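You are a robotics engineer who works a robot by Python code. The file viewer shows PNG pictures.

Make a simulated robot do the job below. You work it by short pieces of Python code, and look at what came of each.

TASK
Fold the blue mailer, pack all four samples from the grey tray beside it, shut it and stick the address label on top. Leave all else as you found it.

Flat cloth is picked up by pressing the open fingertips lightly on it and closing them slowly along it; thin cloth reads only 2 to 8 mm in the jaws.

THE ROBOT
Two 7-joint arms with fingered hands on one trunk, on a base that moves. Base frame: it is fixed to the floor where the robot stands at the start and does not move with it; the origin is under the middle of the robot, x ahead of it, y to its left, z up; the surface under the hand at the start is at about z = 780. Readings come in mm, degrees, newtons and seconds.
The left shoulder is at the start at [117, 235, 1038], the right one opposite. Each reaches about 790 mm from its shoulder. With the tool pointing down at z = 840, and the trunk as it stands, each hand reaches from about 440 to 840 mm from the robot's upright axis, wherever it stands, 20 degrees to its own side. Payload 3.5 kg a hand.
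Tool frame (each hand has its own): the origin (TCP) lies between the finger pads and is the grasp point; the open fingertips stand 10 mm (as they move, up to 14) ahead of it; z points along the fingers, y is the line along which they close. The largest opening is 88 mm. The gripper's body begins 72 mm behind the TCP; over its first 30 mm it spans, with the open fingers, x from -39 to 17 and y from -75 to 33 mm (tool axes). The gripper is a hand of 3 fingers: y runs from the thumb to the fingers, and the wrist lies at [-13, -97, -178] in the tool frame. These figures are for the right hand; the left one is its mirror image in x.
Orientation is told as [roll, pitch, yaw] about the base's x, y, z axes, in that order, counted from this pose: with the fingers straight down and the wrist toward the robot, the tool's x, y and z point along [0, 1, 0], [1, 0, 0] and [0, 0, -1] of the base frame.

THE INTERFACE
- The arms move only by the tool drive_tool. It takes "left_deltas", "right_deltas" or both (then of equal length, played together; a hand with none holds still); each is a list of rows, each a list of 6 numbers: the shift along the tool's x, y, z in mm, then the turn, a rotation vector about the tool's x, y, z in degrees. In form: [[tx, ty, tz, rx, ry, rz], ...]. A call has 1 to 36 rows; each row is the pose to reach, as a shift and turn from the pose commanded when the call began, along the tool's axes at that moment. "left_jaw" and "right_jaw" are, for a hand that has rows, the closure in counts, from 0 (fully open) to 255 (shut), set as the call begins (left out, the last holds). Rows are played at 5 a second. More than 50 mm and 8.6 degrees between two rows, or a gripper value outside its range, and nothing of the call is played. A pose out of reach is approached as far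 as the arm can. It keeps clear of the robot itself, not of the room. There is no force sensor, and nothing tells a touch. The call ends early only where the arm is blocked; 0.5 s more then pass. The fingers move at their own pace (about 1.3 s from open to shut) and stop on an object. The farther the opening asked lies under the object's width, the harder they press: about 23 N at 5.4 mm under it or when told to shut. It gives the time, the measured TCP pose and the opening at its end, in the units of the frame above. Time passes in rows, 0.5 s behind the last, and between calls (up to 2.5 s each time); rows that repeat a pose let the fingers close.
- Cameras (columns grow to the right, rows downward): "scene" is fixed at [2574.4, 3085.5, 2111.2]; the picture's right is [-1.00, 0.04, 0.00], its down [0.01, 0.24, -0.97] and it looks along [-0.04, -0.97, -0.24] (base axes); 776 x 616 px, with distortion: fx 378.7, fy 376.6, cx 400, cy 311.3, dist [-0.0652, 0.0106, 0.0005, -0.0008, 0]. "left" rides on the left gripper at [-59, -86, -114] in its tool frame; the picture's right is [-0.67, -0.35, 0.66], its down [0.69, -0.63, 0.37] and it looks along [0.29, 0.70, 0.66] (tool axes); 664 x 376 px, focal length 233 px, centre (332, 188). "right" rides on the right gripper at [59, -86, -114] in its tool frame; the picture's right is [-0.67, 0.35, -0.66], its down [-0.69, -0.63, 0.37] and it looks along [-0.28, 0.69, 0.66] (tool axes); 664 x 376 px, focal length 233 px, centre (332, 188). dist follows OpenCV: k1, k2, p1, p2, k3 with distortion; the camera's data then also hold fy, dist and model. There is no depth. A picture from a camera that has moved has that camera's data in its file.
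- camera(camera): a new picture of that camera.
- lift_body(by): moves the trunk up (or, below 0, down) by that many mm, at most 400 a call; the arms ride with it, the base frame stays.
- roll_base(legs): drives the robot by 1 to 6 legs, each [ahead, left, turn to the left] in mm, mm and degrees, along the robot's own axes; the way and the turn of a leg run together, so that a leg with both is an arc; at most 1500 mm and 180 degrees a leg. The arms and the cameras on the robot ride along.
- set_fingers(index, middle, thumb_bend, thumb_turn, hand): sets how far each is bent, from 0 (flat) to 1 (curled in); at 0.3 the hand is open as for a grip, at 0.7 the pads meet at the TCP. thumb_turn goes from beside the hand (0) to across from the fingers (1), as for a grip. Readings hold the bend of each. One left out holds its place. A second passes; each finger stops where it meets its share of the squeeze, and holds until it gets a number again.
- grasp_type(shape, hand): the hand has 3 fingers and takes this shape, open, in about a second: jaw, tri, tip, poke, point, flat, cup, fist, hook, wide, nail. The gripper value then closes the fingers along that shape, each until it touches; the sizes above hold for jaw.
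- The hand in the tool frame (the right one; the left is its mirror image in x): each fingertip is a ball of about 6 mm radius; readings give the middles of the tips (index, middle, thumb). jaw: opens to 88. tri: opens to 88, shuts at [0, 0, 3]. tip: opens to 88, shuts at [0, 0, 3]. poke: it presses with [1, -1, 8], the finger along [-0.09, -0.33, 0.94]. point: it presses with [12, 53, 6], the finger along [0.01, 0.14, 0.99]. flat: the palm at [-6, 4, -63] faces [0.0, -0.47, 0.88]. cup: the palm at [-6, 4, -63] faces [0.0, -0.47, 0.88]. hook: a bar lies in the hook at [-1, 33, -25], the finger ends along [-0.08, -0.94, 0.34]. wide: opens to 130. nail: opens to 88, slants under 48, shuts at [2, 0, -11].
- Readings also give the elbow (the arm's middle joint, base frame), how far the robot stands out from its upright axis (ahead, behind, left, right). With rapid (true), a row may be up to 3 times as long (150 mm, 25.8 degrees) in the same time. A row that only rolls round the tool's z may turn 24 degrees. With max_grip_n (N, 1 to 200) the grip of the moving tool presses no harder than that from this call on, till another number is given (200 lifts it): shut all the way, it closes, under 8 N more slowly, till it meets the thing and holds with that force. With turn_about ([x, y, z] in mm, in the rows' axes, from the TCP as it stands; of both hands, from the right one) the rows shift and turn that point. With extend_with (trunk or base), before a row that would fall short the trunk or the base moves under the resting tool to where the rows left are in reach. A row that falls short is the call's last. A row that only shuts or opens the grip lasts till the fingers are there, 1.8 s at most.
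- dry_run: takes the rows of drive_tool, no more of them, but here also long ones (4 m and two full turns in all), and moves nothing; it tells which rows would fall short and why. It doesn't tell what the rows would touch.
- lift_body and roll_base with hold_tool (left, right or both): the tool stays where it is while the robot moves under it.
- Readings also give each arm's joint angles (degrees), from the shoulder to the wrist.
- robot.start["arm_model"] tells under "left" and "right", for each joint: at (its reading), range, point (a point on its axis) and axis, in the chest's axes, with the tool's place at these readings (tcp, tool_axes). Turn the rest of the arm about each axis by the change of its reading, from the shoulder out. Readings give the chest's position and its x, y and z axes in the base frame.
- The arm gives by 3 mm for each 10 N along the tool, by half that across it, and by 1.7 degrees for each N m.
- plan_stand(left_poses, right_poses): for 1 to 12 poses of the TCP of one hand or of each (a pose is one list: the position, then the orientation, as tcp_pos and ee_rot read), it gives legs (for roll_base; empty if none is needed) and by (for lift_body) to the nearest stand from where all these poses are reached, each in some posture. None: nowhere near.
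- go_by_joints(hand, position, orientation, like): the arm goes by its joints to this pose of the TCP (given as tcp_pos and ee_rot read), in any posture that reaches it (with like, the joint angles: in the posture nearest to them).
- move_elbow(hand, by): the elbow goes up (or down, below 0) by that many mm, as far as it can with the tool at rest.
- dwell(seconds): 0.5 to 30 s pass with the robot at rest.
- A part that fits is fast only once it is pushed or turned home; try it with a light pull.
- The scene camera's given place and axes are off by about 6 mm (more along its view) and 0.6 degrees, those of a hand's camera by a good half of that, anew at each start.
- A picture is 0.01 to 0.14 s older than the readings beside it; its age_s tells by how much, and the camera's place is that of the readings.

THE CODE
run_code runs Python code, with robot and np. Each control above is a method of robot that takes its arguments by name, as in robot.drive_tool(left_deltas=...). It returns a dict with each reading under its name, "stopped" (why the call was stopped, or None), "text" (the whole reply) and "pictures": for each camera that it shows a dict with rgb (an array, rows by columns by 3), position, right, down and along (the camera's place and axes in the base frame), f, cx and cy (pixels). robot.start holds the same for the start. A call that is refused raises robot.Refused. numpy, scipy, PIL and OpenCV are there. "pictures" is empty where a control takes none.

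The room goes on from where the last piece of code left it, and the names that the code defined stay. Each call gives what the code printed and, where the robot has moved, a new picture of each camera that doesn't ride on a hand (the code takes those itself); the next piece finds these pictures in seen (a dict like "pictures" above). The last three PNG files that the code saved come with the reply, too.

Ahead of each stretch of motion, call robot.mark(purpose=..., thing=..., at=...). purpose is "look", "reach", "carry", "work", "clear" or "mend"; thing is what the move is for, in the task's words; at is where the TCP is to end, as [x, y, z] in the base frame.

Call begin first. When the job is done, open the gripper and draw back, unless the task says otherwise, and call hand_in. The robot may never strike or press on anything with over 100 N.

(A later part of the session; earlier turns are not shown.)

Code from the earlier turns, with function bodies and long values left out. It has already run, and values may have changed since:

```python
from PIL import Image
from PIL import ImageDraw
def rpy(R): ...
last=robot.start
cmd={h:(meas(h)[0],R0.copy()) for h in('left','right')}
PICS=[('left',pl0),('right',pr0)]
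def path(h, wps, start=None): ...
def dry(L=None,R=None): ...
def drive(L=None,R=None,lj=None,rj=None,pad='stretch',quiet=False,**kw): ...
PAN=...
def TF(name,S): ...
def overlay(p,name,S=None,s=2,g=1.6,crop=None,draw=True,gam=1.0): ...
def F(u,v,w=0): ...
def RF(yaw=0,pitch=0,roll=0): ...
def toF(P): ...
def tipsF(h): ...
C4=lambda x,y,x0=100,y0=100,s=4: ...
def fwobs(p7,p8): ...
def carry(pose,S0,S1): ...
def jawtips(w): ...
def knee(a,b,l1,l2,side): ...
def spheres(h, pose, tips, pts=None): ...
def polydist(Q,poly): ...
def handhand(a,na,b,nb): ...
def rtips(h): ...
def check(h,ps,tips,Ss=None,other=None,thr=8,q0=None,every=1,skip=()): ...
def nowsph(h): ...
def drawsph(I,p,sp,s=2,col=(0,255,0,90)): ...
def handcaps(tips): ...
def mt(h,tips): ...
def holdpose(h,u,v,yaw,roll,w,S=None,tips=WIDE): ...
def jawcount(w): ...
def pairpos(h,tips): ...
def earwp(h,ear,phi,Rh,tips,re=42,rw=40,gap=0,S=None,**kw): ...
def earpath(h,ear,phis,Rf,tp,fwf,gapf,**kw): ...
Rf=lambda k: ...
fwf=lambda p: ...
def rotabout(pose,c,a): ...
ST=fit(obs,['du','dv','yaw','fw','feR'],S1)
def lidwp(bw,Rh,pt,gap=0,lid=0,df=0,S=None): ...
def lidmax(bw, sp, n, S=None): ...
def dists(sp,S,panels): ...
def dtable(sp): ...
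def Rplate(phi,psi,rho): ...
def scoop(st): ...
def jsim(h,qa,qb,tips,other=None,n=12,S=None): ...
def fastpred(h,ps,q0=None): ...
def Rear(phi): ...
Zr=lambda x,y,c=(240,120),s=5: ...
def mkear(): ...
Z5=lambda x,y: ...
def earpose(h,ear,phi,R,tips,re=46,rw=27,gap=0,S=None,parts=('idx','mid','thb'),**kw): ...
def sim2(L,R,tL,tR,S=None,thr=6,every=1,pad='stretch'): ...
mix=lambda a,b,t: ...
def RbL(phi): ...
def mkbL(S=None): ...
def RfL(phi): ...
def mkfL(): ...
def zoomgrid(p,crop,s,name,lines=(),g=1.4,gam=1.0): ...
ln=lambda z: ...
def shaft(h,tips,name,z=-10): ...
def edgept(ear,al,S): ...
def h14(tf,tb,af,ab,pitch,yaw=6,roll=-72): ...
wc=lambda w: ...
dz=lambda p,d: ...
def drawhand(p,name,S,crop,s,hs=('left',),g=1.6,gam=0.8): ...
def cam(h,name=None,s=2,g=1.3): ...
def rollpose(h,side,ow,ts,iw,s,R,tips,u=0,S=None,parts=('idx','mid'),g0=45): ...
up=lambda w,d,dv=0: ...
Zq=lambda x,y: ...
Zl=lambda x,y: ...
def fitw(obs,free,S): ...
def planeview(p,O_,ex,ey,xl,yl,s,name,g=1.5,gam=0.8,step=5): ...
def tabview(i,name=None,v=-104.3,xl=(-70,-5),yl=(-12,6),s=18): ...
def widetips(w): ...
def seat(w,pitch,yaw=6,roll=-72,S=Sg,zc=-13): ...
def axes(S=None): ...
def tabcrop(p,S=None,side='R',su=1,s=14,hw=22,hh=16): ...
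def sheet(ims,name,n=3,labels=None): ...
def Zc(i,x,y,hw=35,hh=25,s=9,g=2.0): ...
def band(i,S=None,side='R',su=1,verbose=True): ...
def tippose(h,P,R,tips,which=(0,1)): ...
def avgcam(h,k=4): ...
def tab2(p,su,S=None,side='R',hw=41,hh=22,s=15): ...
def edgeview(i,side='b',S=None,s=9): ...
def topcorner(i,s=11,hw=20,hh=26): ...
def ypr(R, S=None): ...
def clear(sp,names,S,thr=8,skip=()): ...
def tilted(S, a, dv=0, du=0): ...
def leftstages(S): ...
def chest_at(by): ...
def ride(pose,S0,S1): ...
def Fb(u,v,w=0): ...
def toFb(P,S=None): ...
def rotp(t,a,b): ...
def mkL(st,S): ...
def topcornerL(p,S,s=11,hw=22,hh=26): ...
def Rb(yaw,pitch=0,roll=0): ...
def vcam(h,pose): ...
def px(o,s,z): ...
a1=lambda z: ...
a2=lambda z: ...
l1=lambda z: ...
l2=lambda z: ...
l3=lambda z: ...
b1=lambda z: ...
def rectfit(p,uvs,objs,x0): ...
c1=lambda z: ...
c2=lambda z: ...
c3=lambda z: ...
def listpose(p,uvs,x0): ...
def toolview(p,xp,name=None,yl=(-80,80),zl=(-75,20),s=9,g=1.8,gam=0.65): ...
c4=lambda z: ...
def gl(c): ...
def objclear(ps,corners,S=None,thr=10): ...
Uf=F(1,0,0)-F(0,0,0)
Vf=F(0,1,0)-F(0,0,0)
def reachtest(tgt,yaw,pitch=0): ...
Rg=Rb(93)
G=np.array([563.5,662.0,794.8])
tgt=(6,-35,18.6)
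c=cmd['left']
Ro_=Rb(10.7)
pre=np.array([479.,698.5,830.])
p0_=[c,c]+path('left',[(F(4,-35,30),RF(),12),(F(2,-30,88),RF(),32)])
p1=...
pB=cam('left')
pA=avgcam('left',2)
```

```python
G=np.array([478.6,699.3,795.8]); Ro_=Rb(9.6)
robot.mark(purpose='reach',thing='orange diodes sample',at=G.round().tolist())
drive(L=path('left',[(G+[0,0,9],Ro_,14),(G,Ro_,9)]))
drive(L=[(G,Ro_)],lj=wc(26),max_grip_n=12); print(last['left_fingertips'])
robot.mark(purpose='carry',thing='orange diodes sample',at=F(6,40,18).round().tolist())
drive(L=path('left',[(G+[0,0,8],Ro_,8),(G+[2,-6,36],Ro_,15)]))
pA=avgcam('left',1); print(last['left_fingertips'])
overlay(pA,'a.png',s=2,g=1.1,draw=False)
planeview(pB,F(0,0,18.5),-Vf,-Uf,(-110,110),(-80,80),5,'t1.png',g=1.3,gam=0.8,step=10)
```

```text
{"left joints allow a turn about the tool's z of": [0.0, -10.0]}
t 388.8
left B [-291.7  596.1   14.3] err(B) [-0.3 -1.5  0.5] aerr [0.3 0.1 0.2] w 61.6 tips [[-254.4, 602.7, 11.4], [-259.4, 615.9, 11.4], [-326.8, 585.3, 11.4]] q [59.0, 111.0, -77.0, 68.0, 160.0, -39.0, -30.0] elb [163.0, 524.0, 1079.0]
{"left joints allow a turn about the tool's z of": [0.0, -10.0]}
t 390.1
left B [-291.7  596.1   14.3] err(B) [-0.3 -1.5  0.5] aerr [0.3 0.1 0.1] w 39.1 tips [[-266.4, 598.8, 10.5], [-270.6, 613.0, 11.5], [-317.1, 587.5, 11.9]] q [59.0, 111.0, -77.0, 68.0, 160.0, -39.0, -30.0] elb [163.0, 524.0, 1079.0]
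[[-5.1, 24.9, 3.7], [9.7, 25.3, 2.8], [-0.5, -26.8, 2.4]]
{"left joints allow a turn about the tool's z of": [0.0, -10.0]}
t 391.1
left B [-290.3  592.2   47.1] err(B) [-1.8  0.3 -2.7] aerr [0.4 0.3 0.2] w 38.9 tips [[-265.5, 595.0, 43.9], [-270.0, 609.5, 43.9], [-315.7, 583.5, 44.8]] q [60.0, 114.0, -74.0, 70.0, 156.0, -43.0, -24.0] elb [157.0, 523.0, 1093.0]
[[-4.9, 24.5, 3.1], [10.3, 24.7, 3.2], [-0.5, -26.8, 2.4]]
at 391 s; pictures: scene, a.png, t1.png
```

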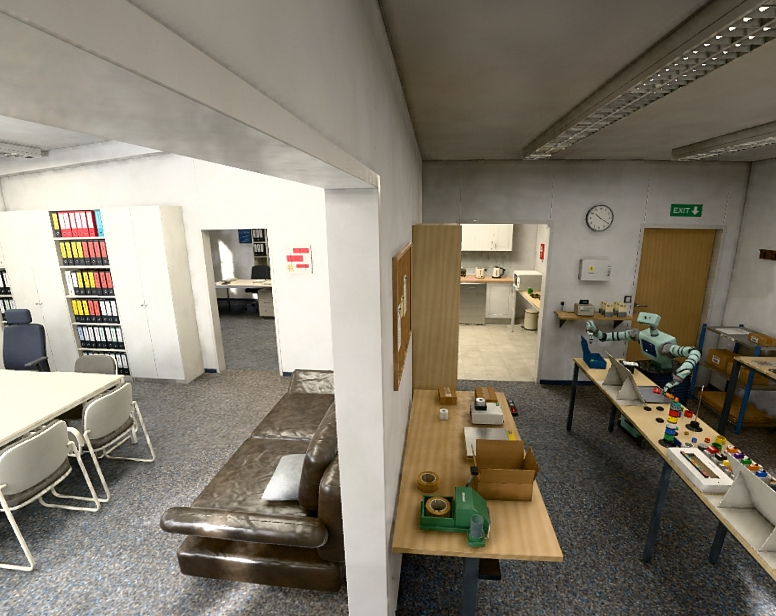

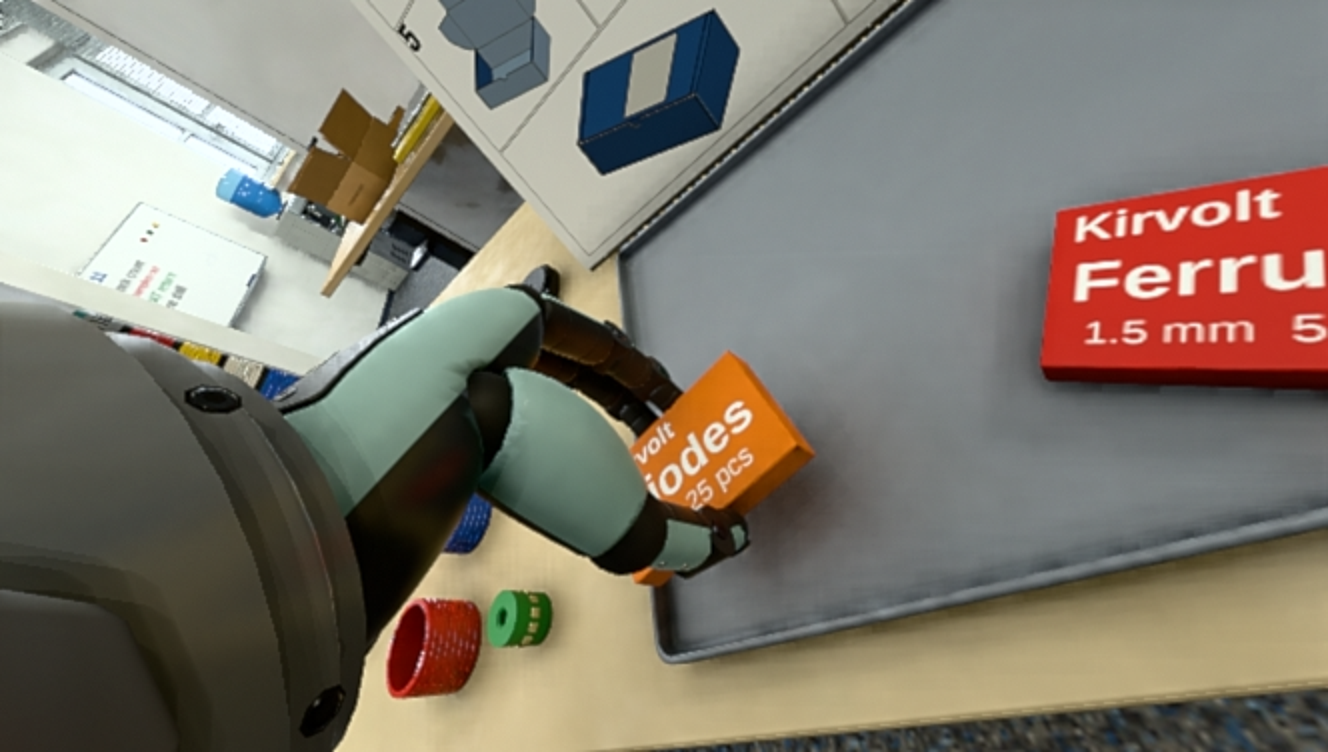

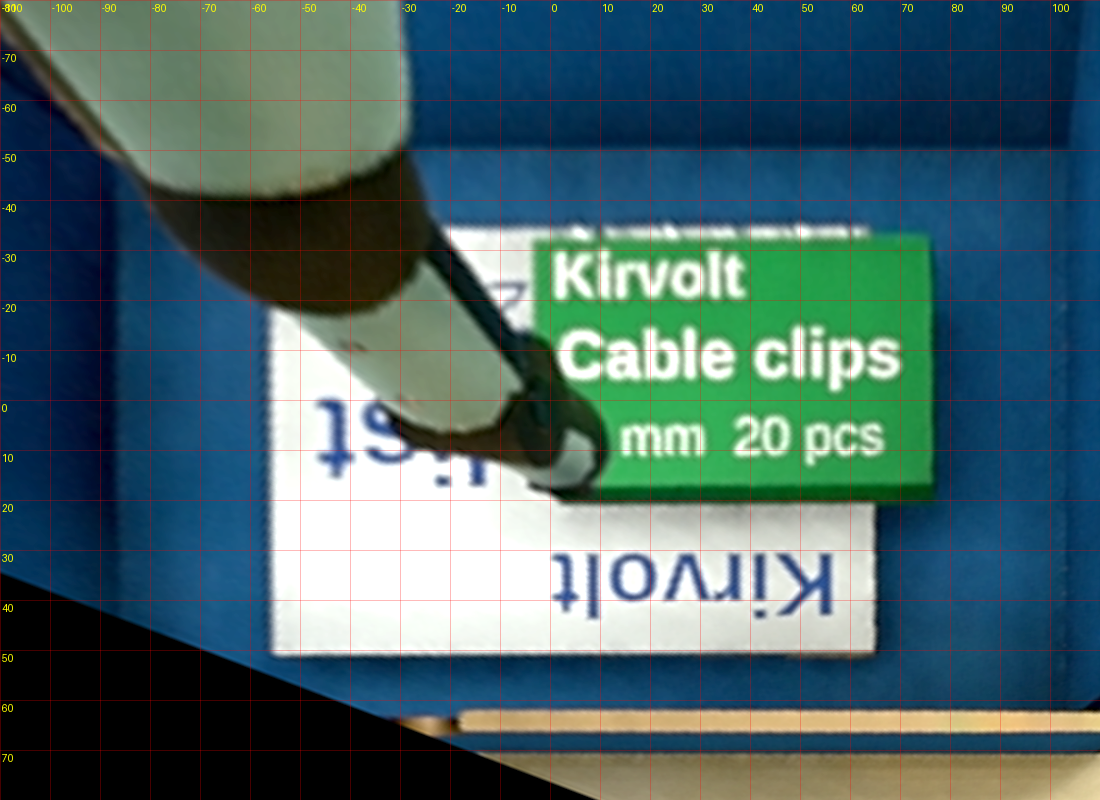

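```python
c=cmd['left'][0]
p1=path('left',[(c+[10,-35,34],Rb(12),34),(np.array([570,330,900.]),Rb(6),46),(F(-14,110,122),RF(4,0),46),(F(2,52,100),RF(),40),(F(6,44,66),RF(),30),(F(6,44,30),RF(),20),(F(6,44,20.6),RF(),6)])
qq=check('left',p1,rtips('left'),thr=12,other=nowsph('right'),every=3); dry(L=p1)
assert abs(rpy(p1[-1][1])[2]+12.5)<1
drive(L=p1)
print(tipsF('left'))
pB=cam('left'); overlay(pB,'a.png',s=2,g=1.3,gam=0.8)
```

```text
0 [61, 115, -71, 73, 148, -44, -15]  ez 1098 {} (370.3, 'upper', 'upper')
3 [58, 120, -58, 94, 123, -42, 17]  ez 1121 {} (370.5, 'upper', 'upper')
6 [58, 113, -42, 109, 103, -57, 52]  ez 1101 {} (370.6, 'upper', 'upper')
9 [71, 91, -37, 115, 97, -89, 79]  ez 1033 {} (369.4, 'upper', 'upper')
12 [85, 70, -45, 110, 95, -103, 88]  ez 1002 {} (327.1, 'cam', 'palm')
15 [94, 50, -50, 96, 90, -105, 88]  ez 994 {} (218.3, 'cam', 'palm')
18 [98, 34, -54, 83, 83, -101, 83]  ez 983 {} (130.0, 'cam', 'idx')
21 [94, 32, -56, 82, 76, -95, 82]  ez 954 {'mid-bw': 11.5, 'mid-lid': 11.5} (121.9, 'cam', 'idx')
24 [91, 31, -57, 82, 72, -92, 81]  ez 939 {'thb-floor': 11.7, 'idx-floor': 11.0, 'mid-floor': 10.9, 'mid-bw': 10.9} (129.5, 'cam', 'idx')
every row is in reach
left fingertips at the last pose, as now bent (base frame): [[683.0, -17.0, 797.0], [687.0, -2.0, 797.0], [634.0, -1.0, 798.0]]
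{"left joints allow a turn about the tool's z of": [90.0, -80.0]}
t 396.5
left B [-11.4 -77.3  19.7] err(B) [ 2.4 -2.2 -0.9] aerr [ 0.2 -0.1  0.1] w 38.4 tips [[12.6, -84.1, 16.6], [14.0, -69.0, 16.6], [-38.2, -75.7, 17.3]] q [94.0, 32.0, -60.0, 82.0, 74.0, -91.0, 83.0] elb [427.0, 274.0, 954.0]
[[33.1, 37.2, 16.6], [33.3, 52.4, 16.6], [-18.2, 41.5, 17.3]]
at 397 s; pictures: scene, a.png
```

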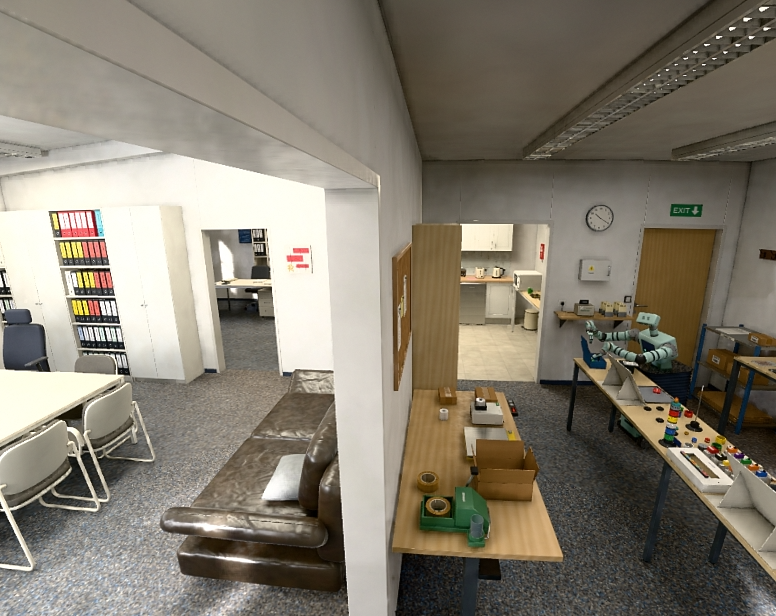

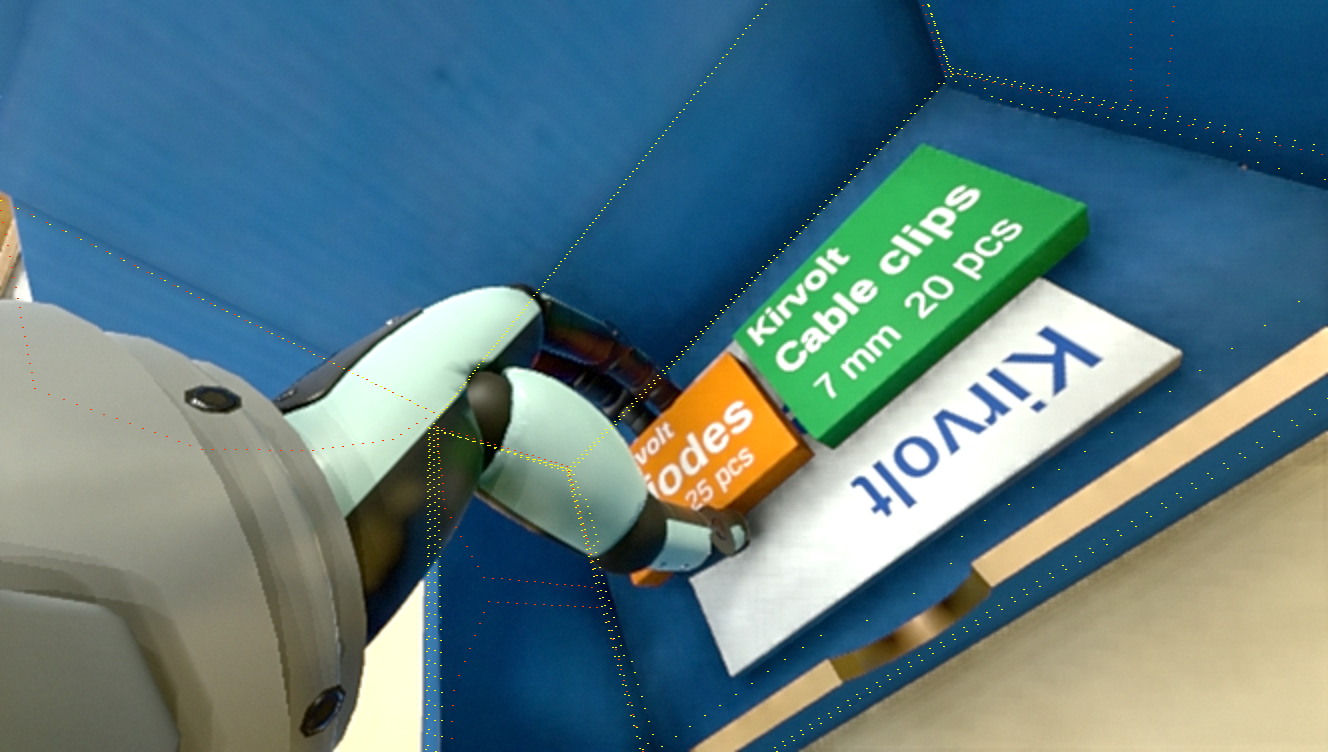

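```python
robot.mark(purpose='clear',thing='orange diodes sample',at=F(0,50,100).round().tolist())
c=cmd['left']; Rr_=Rb(49.6); pre=np.array([456.,553.,830.])
p0_=[c,c]+path('left',[(F(4,44,32),RF(),12),(F(0,48,90),RF(),32)])
p1=path('left',[(F(-20,110,120),RF(5,0),42),(np.array([555,330,898.]),Rb(22),48),(np.array([475,510,866.]),Rb(44),44),(pre,Rr_,26)],start=p0_[-1])
qq=check('left',p0_+p1,widetips(62),thr=8,other=nowsph('right'),every=3); dry(L=p0_+p1)
drive(L=p0_,lj=wc(57),max_grip_n=200)
pB=cam('left')
robot.mark(purpose='reach',thing='red ferrules sample',at=[456,553,794])
drive(L=p1,lj=wc(87))
pA=avgcam('left',2); print(last['left_shape'],last['left_fingertips'],last['left_tcp_pos'],last['left_ee_rot'])
overlay(pB,'c.png',s=2,g=1.3,gam=0.8)
overlay(pA,'a.png',s=2,g=1.1,draw=False)
planeview(pA,np.array([0,0,795.]),np.array([0,-1,0.]),np.array([-1,0,0.]),(-640,-460),(-540,-380),5,'t1.png',g=1.2,gam=0.9,step=10)
```

```text
0 [93, 33, -60, 83, 74, -90, 83]  ez 949 {'idx-bw': 7.0, 'mid-bw': 4.3} (131.5, 'cam', 'idx')
3 [97, 35, -59, 84, 80, -95, 84]  ez 971 {} (126.0, 'cam', 'idx')
6 [99, 46, -55, 92, 90, -103, 89]  ez 1004 {} (185.2, 'cam', 'palm')
9 [92, 69, -53, 112, 96, -107, 103]  ez 1019 {} (300.1, 'cam', 'palm')
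12 [81, 93, -48, 120, 98, -99, 104]  ez 1050 {} (368.4, 'upper', 'upper')
15 [69, 113, -50, 122, 93, -80, 100]  ez 1100 {} (369.5, 'upper', 'upper')
18 [64, 124, -60, 119, 88, -64, 98]  ez 1131 {} (370.0, 'upper', 'upper')
20 [62, 124, -65, 117, 83, -59, 100]  ez 1131 {} (370.2, 'upper', 'upper')
every row is in reach
left fingertips at the last pose, as now bent (base frame): [[475.0, 567.0, 826.0], [464.0, 577.0, 826.0], [438.0, 531.0, 827.0]]
{"left joints allow a turn about the tool's z of": [100.0, -90.0]}
t 399.4
left B [-21.5 -70.6  89.5] err(B) [-2.   0.1 -0.5] aerr [ 0.2 -0.   0. ] w 56.1 tips [[13.1, -78.0, 86.8], [13.5, -64.2, 86.4], [-56.4, -67.6, 87.5]] q [100.0, 36.0, -57.0, 86.0, 84.0, -99.0, 86.0] elb [433.0, 282.0, 990.0]
{"left joints allow a turn about the tool's z of": [30.0, -50.0]}
t 403.8
left B [-294.1  448.    47. ] err(B) [-0.7 -1.5 -1. ] aerr [0.3 0.3 0.1] w 89.2 tips [[-263.8, 486.7, 45.3], [-274.8, 494.9, 44.5], [-321.0, 404.8, 46.4]] q [62.0, 125.0, -64.0, 118.0, 84.0, -60.0, 101.0] elb [122.0, 505.0, 1133.0]
wide [[-5.0, 48.9, 1.7], [8.7, 50.0, 2.6], [-0.4, -50.9, 0.6]] [455.1, 551.6, 829.0] [0.4, 0.0, 49.7]
at 404 s; pictures: scene, c.png, a.png, t1.png
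```

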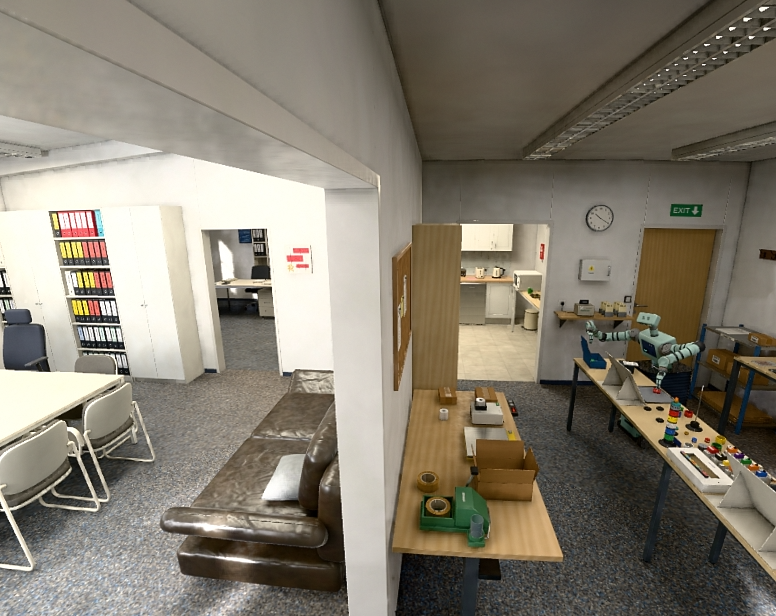

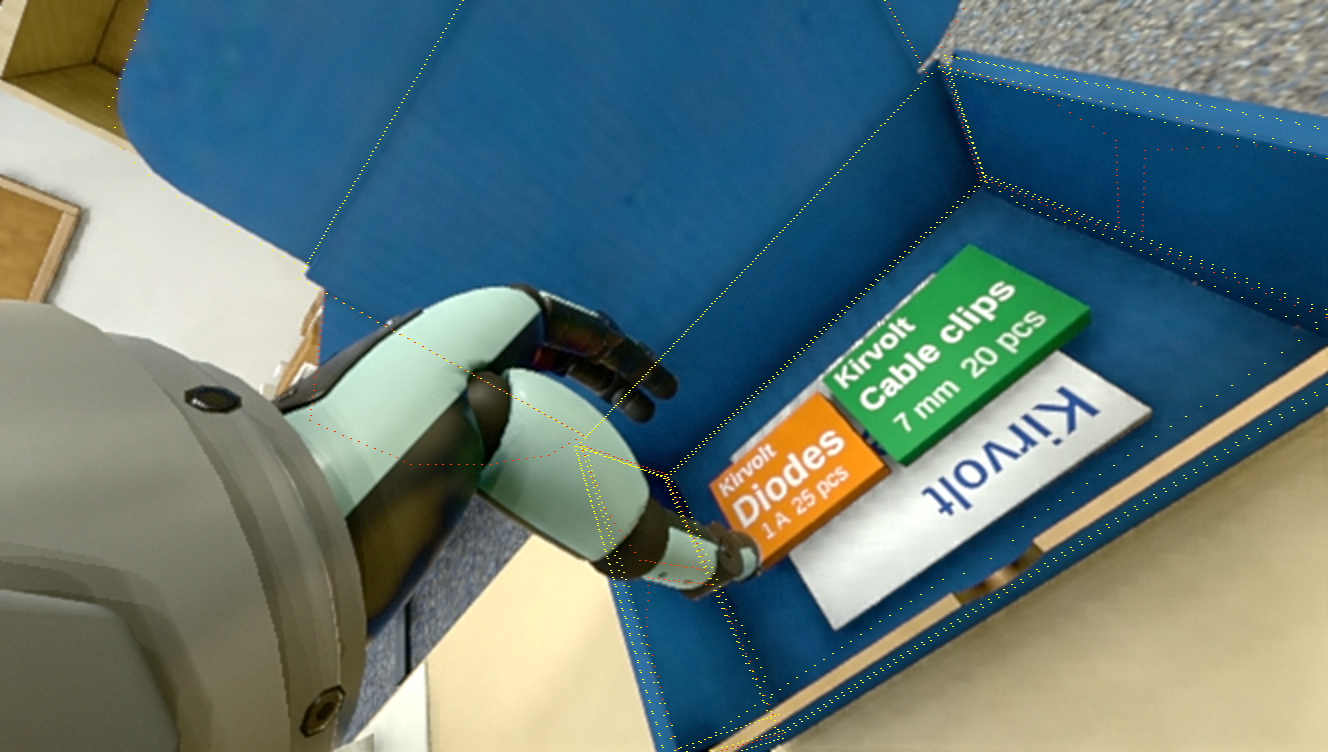

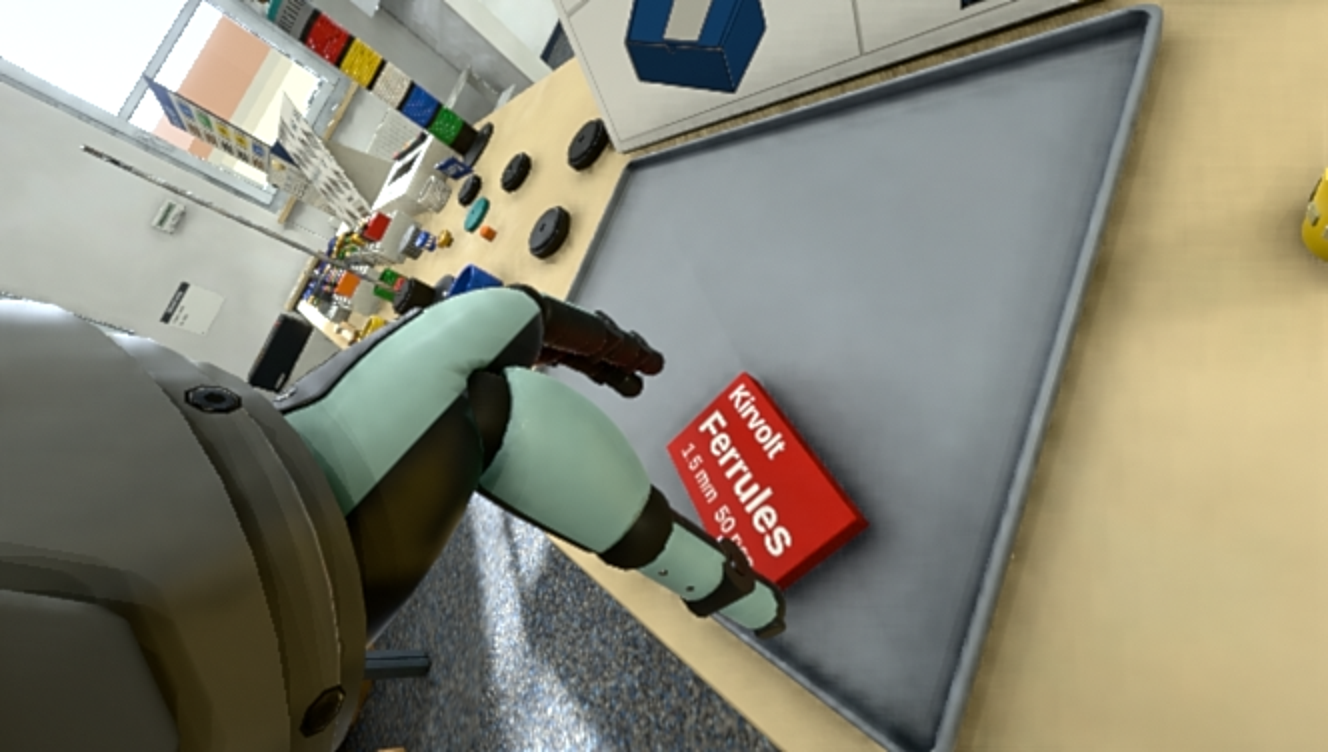

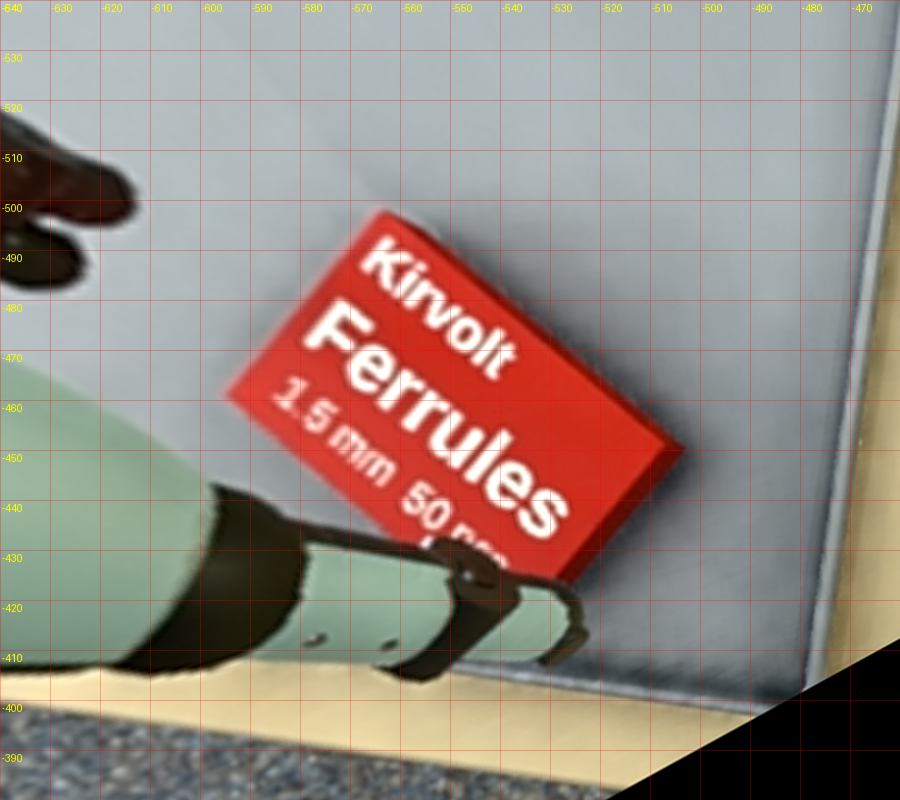

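```python
G=np.array([456.8,552.2,794.3])
robot.mark(purpose='reach',thing='red ferrules sample',at=G.round().tolist())
drive(L=path('left',[(G+[0,0,9],Rr_,14),(G,Rr_,9)]))
drive(L=[(G,Rr_)],lj=wc(55),max_grip_n=10); print(last['left_fingertips'])
pA0=cam('left')
robot.mark(purpose='carry',thing='red ferrules sample',at=F(5,0,31).round().tolist())
drive(L=path('left',[(G+[0,0,8],Rr_,8),(G+[2,-3,26],Rr_,10)]))
pA=avgcam('left',1); print(last['left_fingertips'])
overlay(pA,'a.png',s=2,g=1.1,draw=False)
Image.fromarray(np.clip(128+2*(pA['rgb']-pA0['rgb']),0,255).astype('u1')[100:376,230:520]).resize((870,828)).save('d.png')
```

```text
{"left joints allow a turn about the tool's z of": [30.0, -60.0]}
t 404.8
left B [-294.3  447.4   10.9] err(B) [-1.8 -1.5 -1.4] aerr [0.3 0.3 0.1] w 89.2 tips [[-264.0, 486.1, 9.2], [-275.0, 494.3, 8.4], [-321.2, 404.2, 10.3]] q [59.0, 122.0, -67.0, 118.0, 76.0, -57.0, 106.0] elb [132.0, 510.0, 1121.0]
{"left joints allow a turn about the tool's z of": [30.0, -60.0]}
t 405.9
left B [-294.4  447.3   11.3] err(B) [-1.9 -1.6 -1. ] aerr [0.2 0.2 0.1] w 73.6 tips [[-268.2, 479.8, 7.5], [-279.0, 487.7, 8.6], [-316.3, 412.7, 8.0]] q [59.0, 122.0, -67.0, 118.0, 76.0, -57.0, 106.0] elb [131.0, 510.0, 1119.0]
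[[-4.8, 41.5, 3.8], [8.6, 42.4, 2.7], [0.0, -40.9, 3.3]]
{"left joints allow a turn about the tool's z of": [30.0, -50.0]}
t 406.9
left B [-292.2  445.    36.4] err(B) [-2.1 -1.2 -1.9] aerr [0.2 0.2 0.1] w 72.7 tips [[-266.4, 477.0, 32.0], [-277.9, 484.3, 33.7], [-315.3, 408.8, 33.7]] q [61.0, 124.0, -64.0, 118.0, 81.0, -60.0, 103.0] elb [125.0, 507.0, 1128.0]
[[-4.7, 40.9, 4.4], [8.9, 40.9, 2.7], [0.2, -42.9, 2.7]]
at 407 s; pictures: scene, a.png, d.png
```

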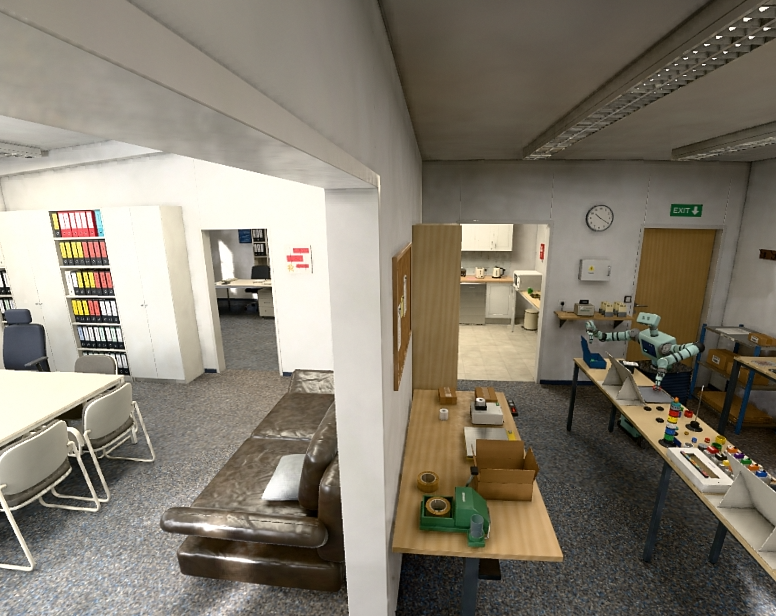

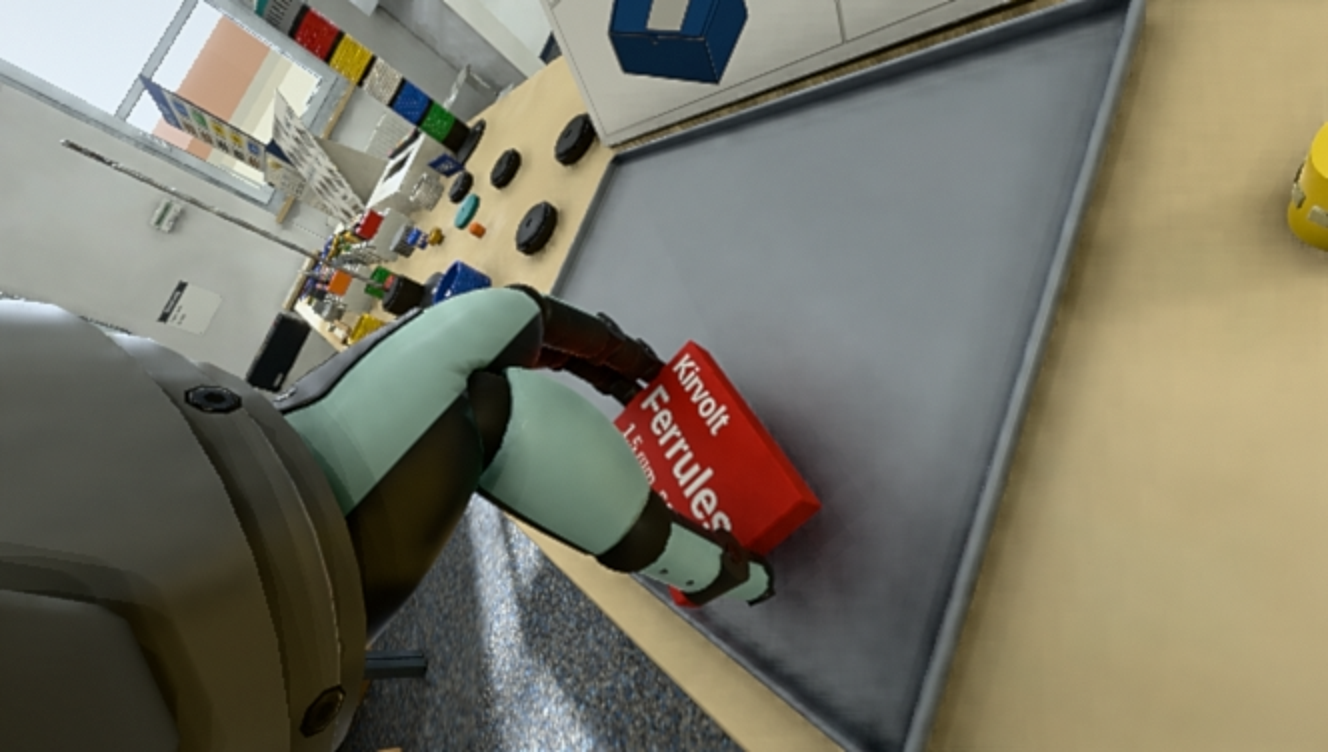

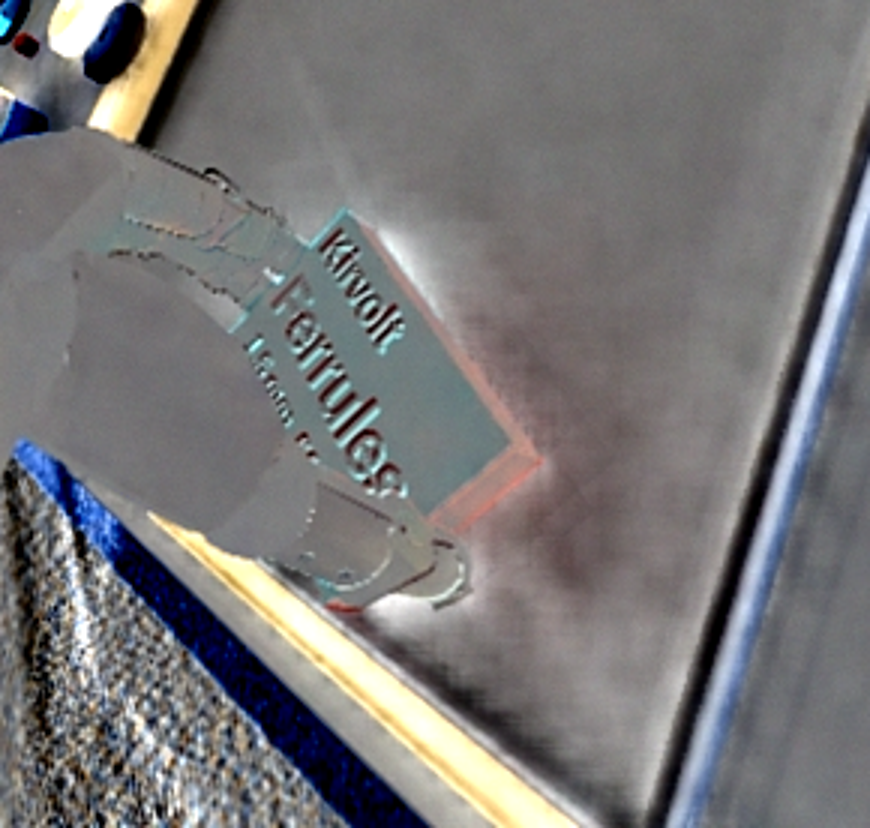

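```python
c=cmd['left'][0]
p1=path('left',[(c+[8,-16,26],Rb(48),30),(c+[30,-70,55],Rb(42),40),(np.array([555,330,898.]),Rb(24),44),(F(-16,75,122),RF(6,0),44),(F(-4,14,102),RF(),38),(F(-1,5,72),RF(),30),(F(-1,5,39),RF(),18),(F(-1,5,30),RF(),5)])
qq=check('left',p1,rtips('left'),thr=12,other=nowsph('right'),every=3); dry(L=p1)
assert abs(rpy(p1[-1][1])[2]+12.5)<1
drive(L=p1)
print(tipsF('left'))
pB=cam('left'); overlay(pB,'a.png',s=2,g=1.3,gam=0.8)
```

```text
0 [62, 123, -62, 117, 84, -62, 101]  ez 1126 {'idx-TRAY': 10.4} (370.2, 'upper', 'upper')
3 [66, 119, -52, 121, 93, -76, 101]  ez 1116 {} (369.8, 'upper', 'upper')
6 [74, 98, -43, 121, 98, -98, 106]  ez 1055 {} (369.1, 'upper', 'upper')
9 [85, 77, -47, 117, 99, -112, 110]  ez 1016 {} (345.4, 'cam', 'idx')
12 [93, 57, -51, 107, 95, -115, 106]  ez 999 {} (246.0, 'cam', 'palm')
15 [99, 38, -52, 89, 88, -110, 93]  ez 991 {} (148.3, 'cam', 'palm')
18 [99, 28, -54, 82, 81, -103, 87]  ez 972 {} (97.8, 'cam', 'idx')
21 [94, 27, -56, 81, 74, -98, 86]  ez 945 {'thb-fw': 10.8, 'mid-bw': 9.9, 'mid-lid': 9.9} (98.5, 'cam', 'idx')
23 [94, 26, -57, 81, 73, -97, 86]  ez 940 {'thb-fw': 10.8, 'mid-bw': 9.9} (101.2, 'cam', 'idx')
every row is in reach
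left fingertips at the last pose, as now bent (base frame): [[684.0, -57.0, 806.0], [687.0, -43.0, 807.0], [604.0, -34.0, 807.0]]
{"left joints allow a turn about the tool's z of": [90.0, -80.0]}
t 412.1
left B [ -22.4 -115.8   30.5] err(B) [ 1.5 -2.3  0.5] aerr [ 0.1 -0.   0.1] w 72.2 tips [[18.0, -123.7, 26.1], [19.1, -110.1, 27.8], [-63.6, -111.6, 27.2]] q [96.0, 28.0, -61.0, 81.0, 74.0, -95.0, 88.0] elb [432.0, 247.0, 956.0]
[[41.6, -1.8, 26.1], [41.6, 11.8, 27.8], [-40.7, 3.8, 27.2]]
at 412 s; pictures: scene, a.png
```

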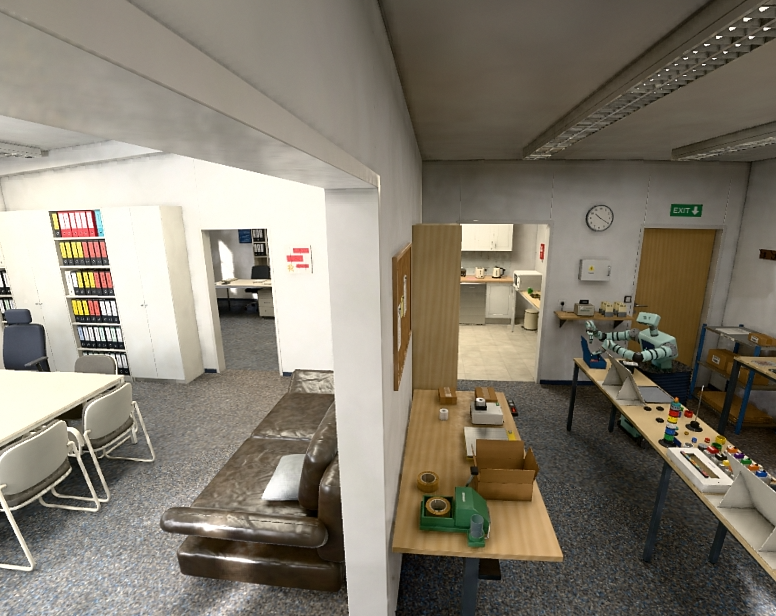

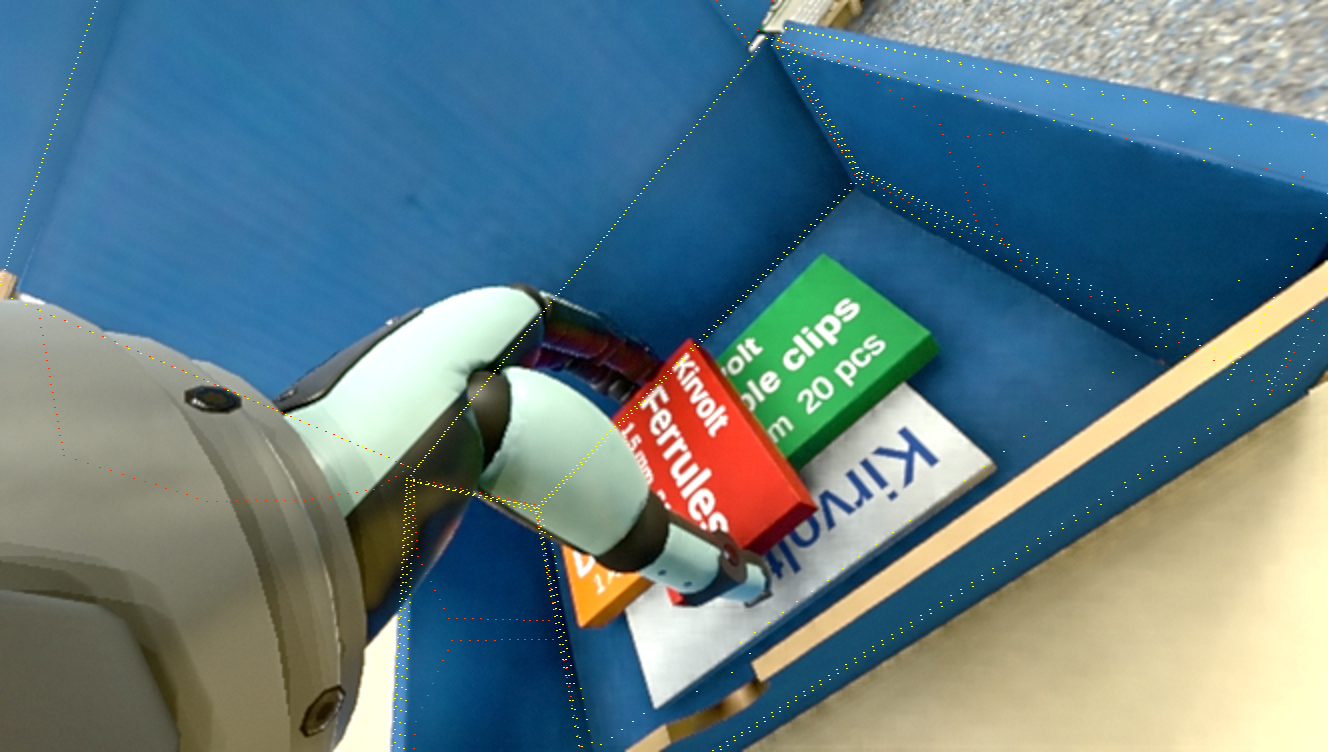

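```python
for k,v in PAN.items(): print(k,v)
for i in range(240,len(PICS)): print(i,PICS[i][0],PICS[i][1]['t'],toF(PICS[i][1]['tcp'][0]))
```

```text
floor (None, None, None, [(-66, -111), (-66, 111), (66, 111), (66, -111)])
fw ('floor', (-66, 0), (0, 1), [(-66, 109), (-134, 109), (-134, 11), (-126, 7), (-123, 0), (-126, -7), (-134, -11), (-134, -109), (-66, -109)])
bw ('floor', (66, 0), (0, -1), [(66, 109), (135, 109), (135, -109), (66, -109)])
lid ('bw', (135, 0), (0, -1), [(135, 101.5), (264, 101.5), (264, -101.5), (135, -101.5)])
tuck ('lid', (264, 0), (0, -1), [(264, 97), (305, 97), (317, 92), (322, 82), (322, -82), (317, -92), (305, -97), (264, -97)])
feL ('fw', (0, 109), (1, 0), [(-69, 109), (-69, 166), (-73, 171), (-117, 171), (-129, 147), (-132, 109)])
beL ('bw', (0, 109), (1, 0), [(69, 109), (69, 166), (73, 171), (118, 171), (130, 147), (133, 109)])
owL ('floor', (0, 111.5), (1, 0), [(-67, 111.5), (-67, 180), (67, 180), (67, 111.5)])
tsL ('owL', (0, 180), (1, 0), [(-63, 180), (-63, 186), (63, 186), (63, 180)])
iwL ('tsL', (0, 186), (1, 0), [(-63, 186), (-60, 253), (-48, 253), (-46, 256), (-24, 256), (-22, 253), (22, 253), (24, 256), (46, 256), (48, 253), (60, 253), (63, 186)])
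dfL ('lid', (0, 101.5), (1, 0), [(137, 101.5), (143, 121), (163, 141), (192, 160), (236, 160), (255, 101.5)])
feR ('fw', (0, -109), (-1, 0), [(-69, -109), (-69, -166), (-73, -171), (-117, -171), (-129, -147), (-132, -109)])
beR ('bw', (0, -109), (-1, 0), [(69, -109), (69, -166), (73, -171), (118, -171), (130, -147), (133, -109)])
owR ('floor', (0, -111.5), (-1, 0), [(-67, -111.5), (-67, -180), (67, -180), (67, -111.5)])
tsR ('owR', (0, -180), (-1, 0), [(-63, -180), (-63, -186), (63, -186), (63, -180)])
iwR ('tsR', (0, -186), (-1, 0), [(-63, -186), (-60, -253), (-48, -253), (-46, -256), (-24, -256), (-22, -253), (22, -253), (24, -256), (46, -256), (48, -253), (60, -253), (63, -186)])
dfR ('lid', (0, -101.5), (-1, 0), [(137, -101.5), (143, -121), (163, -141), (192, -160), (236, -160), (255, -101.5)])
240 left 341.5 [-289.9  564.7   16.2]
241 left 343.5 [-302.   565.2   13.1]
242 left 344.5 [-302.   565.1   13.1]
243 left 344.5 [-302.   565.1   13.1]
244 left 346.1 [-301.4  563.9   12.7]
245 left 346.1 [-301.4  563.9   12.7]
246 left 347.4 [-301.4  563.9   12.7]
247 left 348.3 [-301.4  563.9   12.7]
248 left 349.3 [-298.3  565.1   33.3]
249 left 351.3 [-298.3  565.1   33. ]
250 left 358.1 [-7.  -1.2 94.2]
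251 right 358.1 [   3.3 -150.1  160.8]
252 left 360.9 [-7.2 -1.8 90.2]
253 right 360.9 [   3.3 -150.3  160.8]
254 left 362.9 [-10.8   2.    9.1]
255 right 362.9 [   3.  -150.3  161. ]
256 left 363.9 [-10.5   2.2   9.1]
257 right 363.9 [   3.1 -150.2  160.9]
258 left 365.5 [-12.2  29.4 109.4]
259 right 365.5 [   3.5 -150.4  160.7]
260 left 370.4 [-237.   671.2   49.2]
261 left 373.7 [-234.6  668.3   47.3]
262 left 379.0 [  8.6 -37.5  16.9]
263 left 382.1 [  3.1 -31.9  85.9]
264 left 387.3 [-323.2  690.6   45.6]
265 left 391.1 [-322.5  687.3   47.1]
266 left 396.5 [ 8.6 42.  19.7]
267 left 399.4 [-2.  48.  89.5]
268 left 403.8 [-314.9  543.3   47. ]
269 left 405.9 [-315.1  542.6   11.3]
270 left 406.9 [-312.7  540.4   36.4]
271 left 412.1 [ 0.7  2.8 30.5]
at 412 s; pictures: none, as the robot has not moved
```

```python
def lidview(p,name=None,S=None,s=3.5,xl=(-175,175),yl=(-335,-120),g=1.6,gam=0.8,draw=True):
    S=S or ST; R_,t_=TF('lid',S)
    I=planeview(p,t_,-R_[:,1],-R_[:,0],xl,yl,s,None,g=g,gam=gam,step=20); D=ImageDraw.Draw(I,'RGBA')
    if draw:
      for k in ('lid','tuck','dfL','dfR'):
        pl=[((-b-xl[0])*s,(-a-yl[0])*s) for a,b in PAN[k][3]]; D.line(pl+[pl[0]],fill=(255,255,0,130))
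    if name: I.save(name)
    return I
import warnings; warnings.filterwarnings('ignore')
def stack(ims,name):
    W_=Image.new('RGB',(ims[0].size[0],sum(i.size[1] for i in ims))); y=0
    for i in ims: W_.paste(i,(0,y)); y+=i.size[1]
    W_.save(name)
stack([lidview(PICS[i][1]) for i in (252,258)],'l1.png'); stack([lidview(PICS[i][1]) for i in (263,257)],'l2.png')
stack([planeview(PICS[i][1],F(0,0,68),-Vf,-Uf,(-130,130),(-85,85),4.5,None,g=1.5,gam=0.8,step=10) for i in (258,263)],'l3.png')
```

```text
at 412 s; pictures: l1.png, l2.png, l3.png
```

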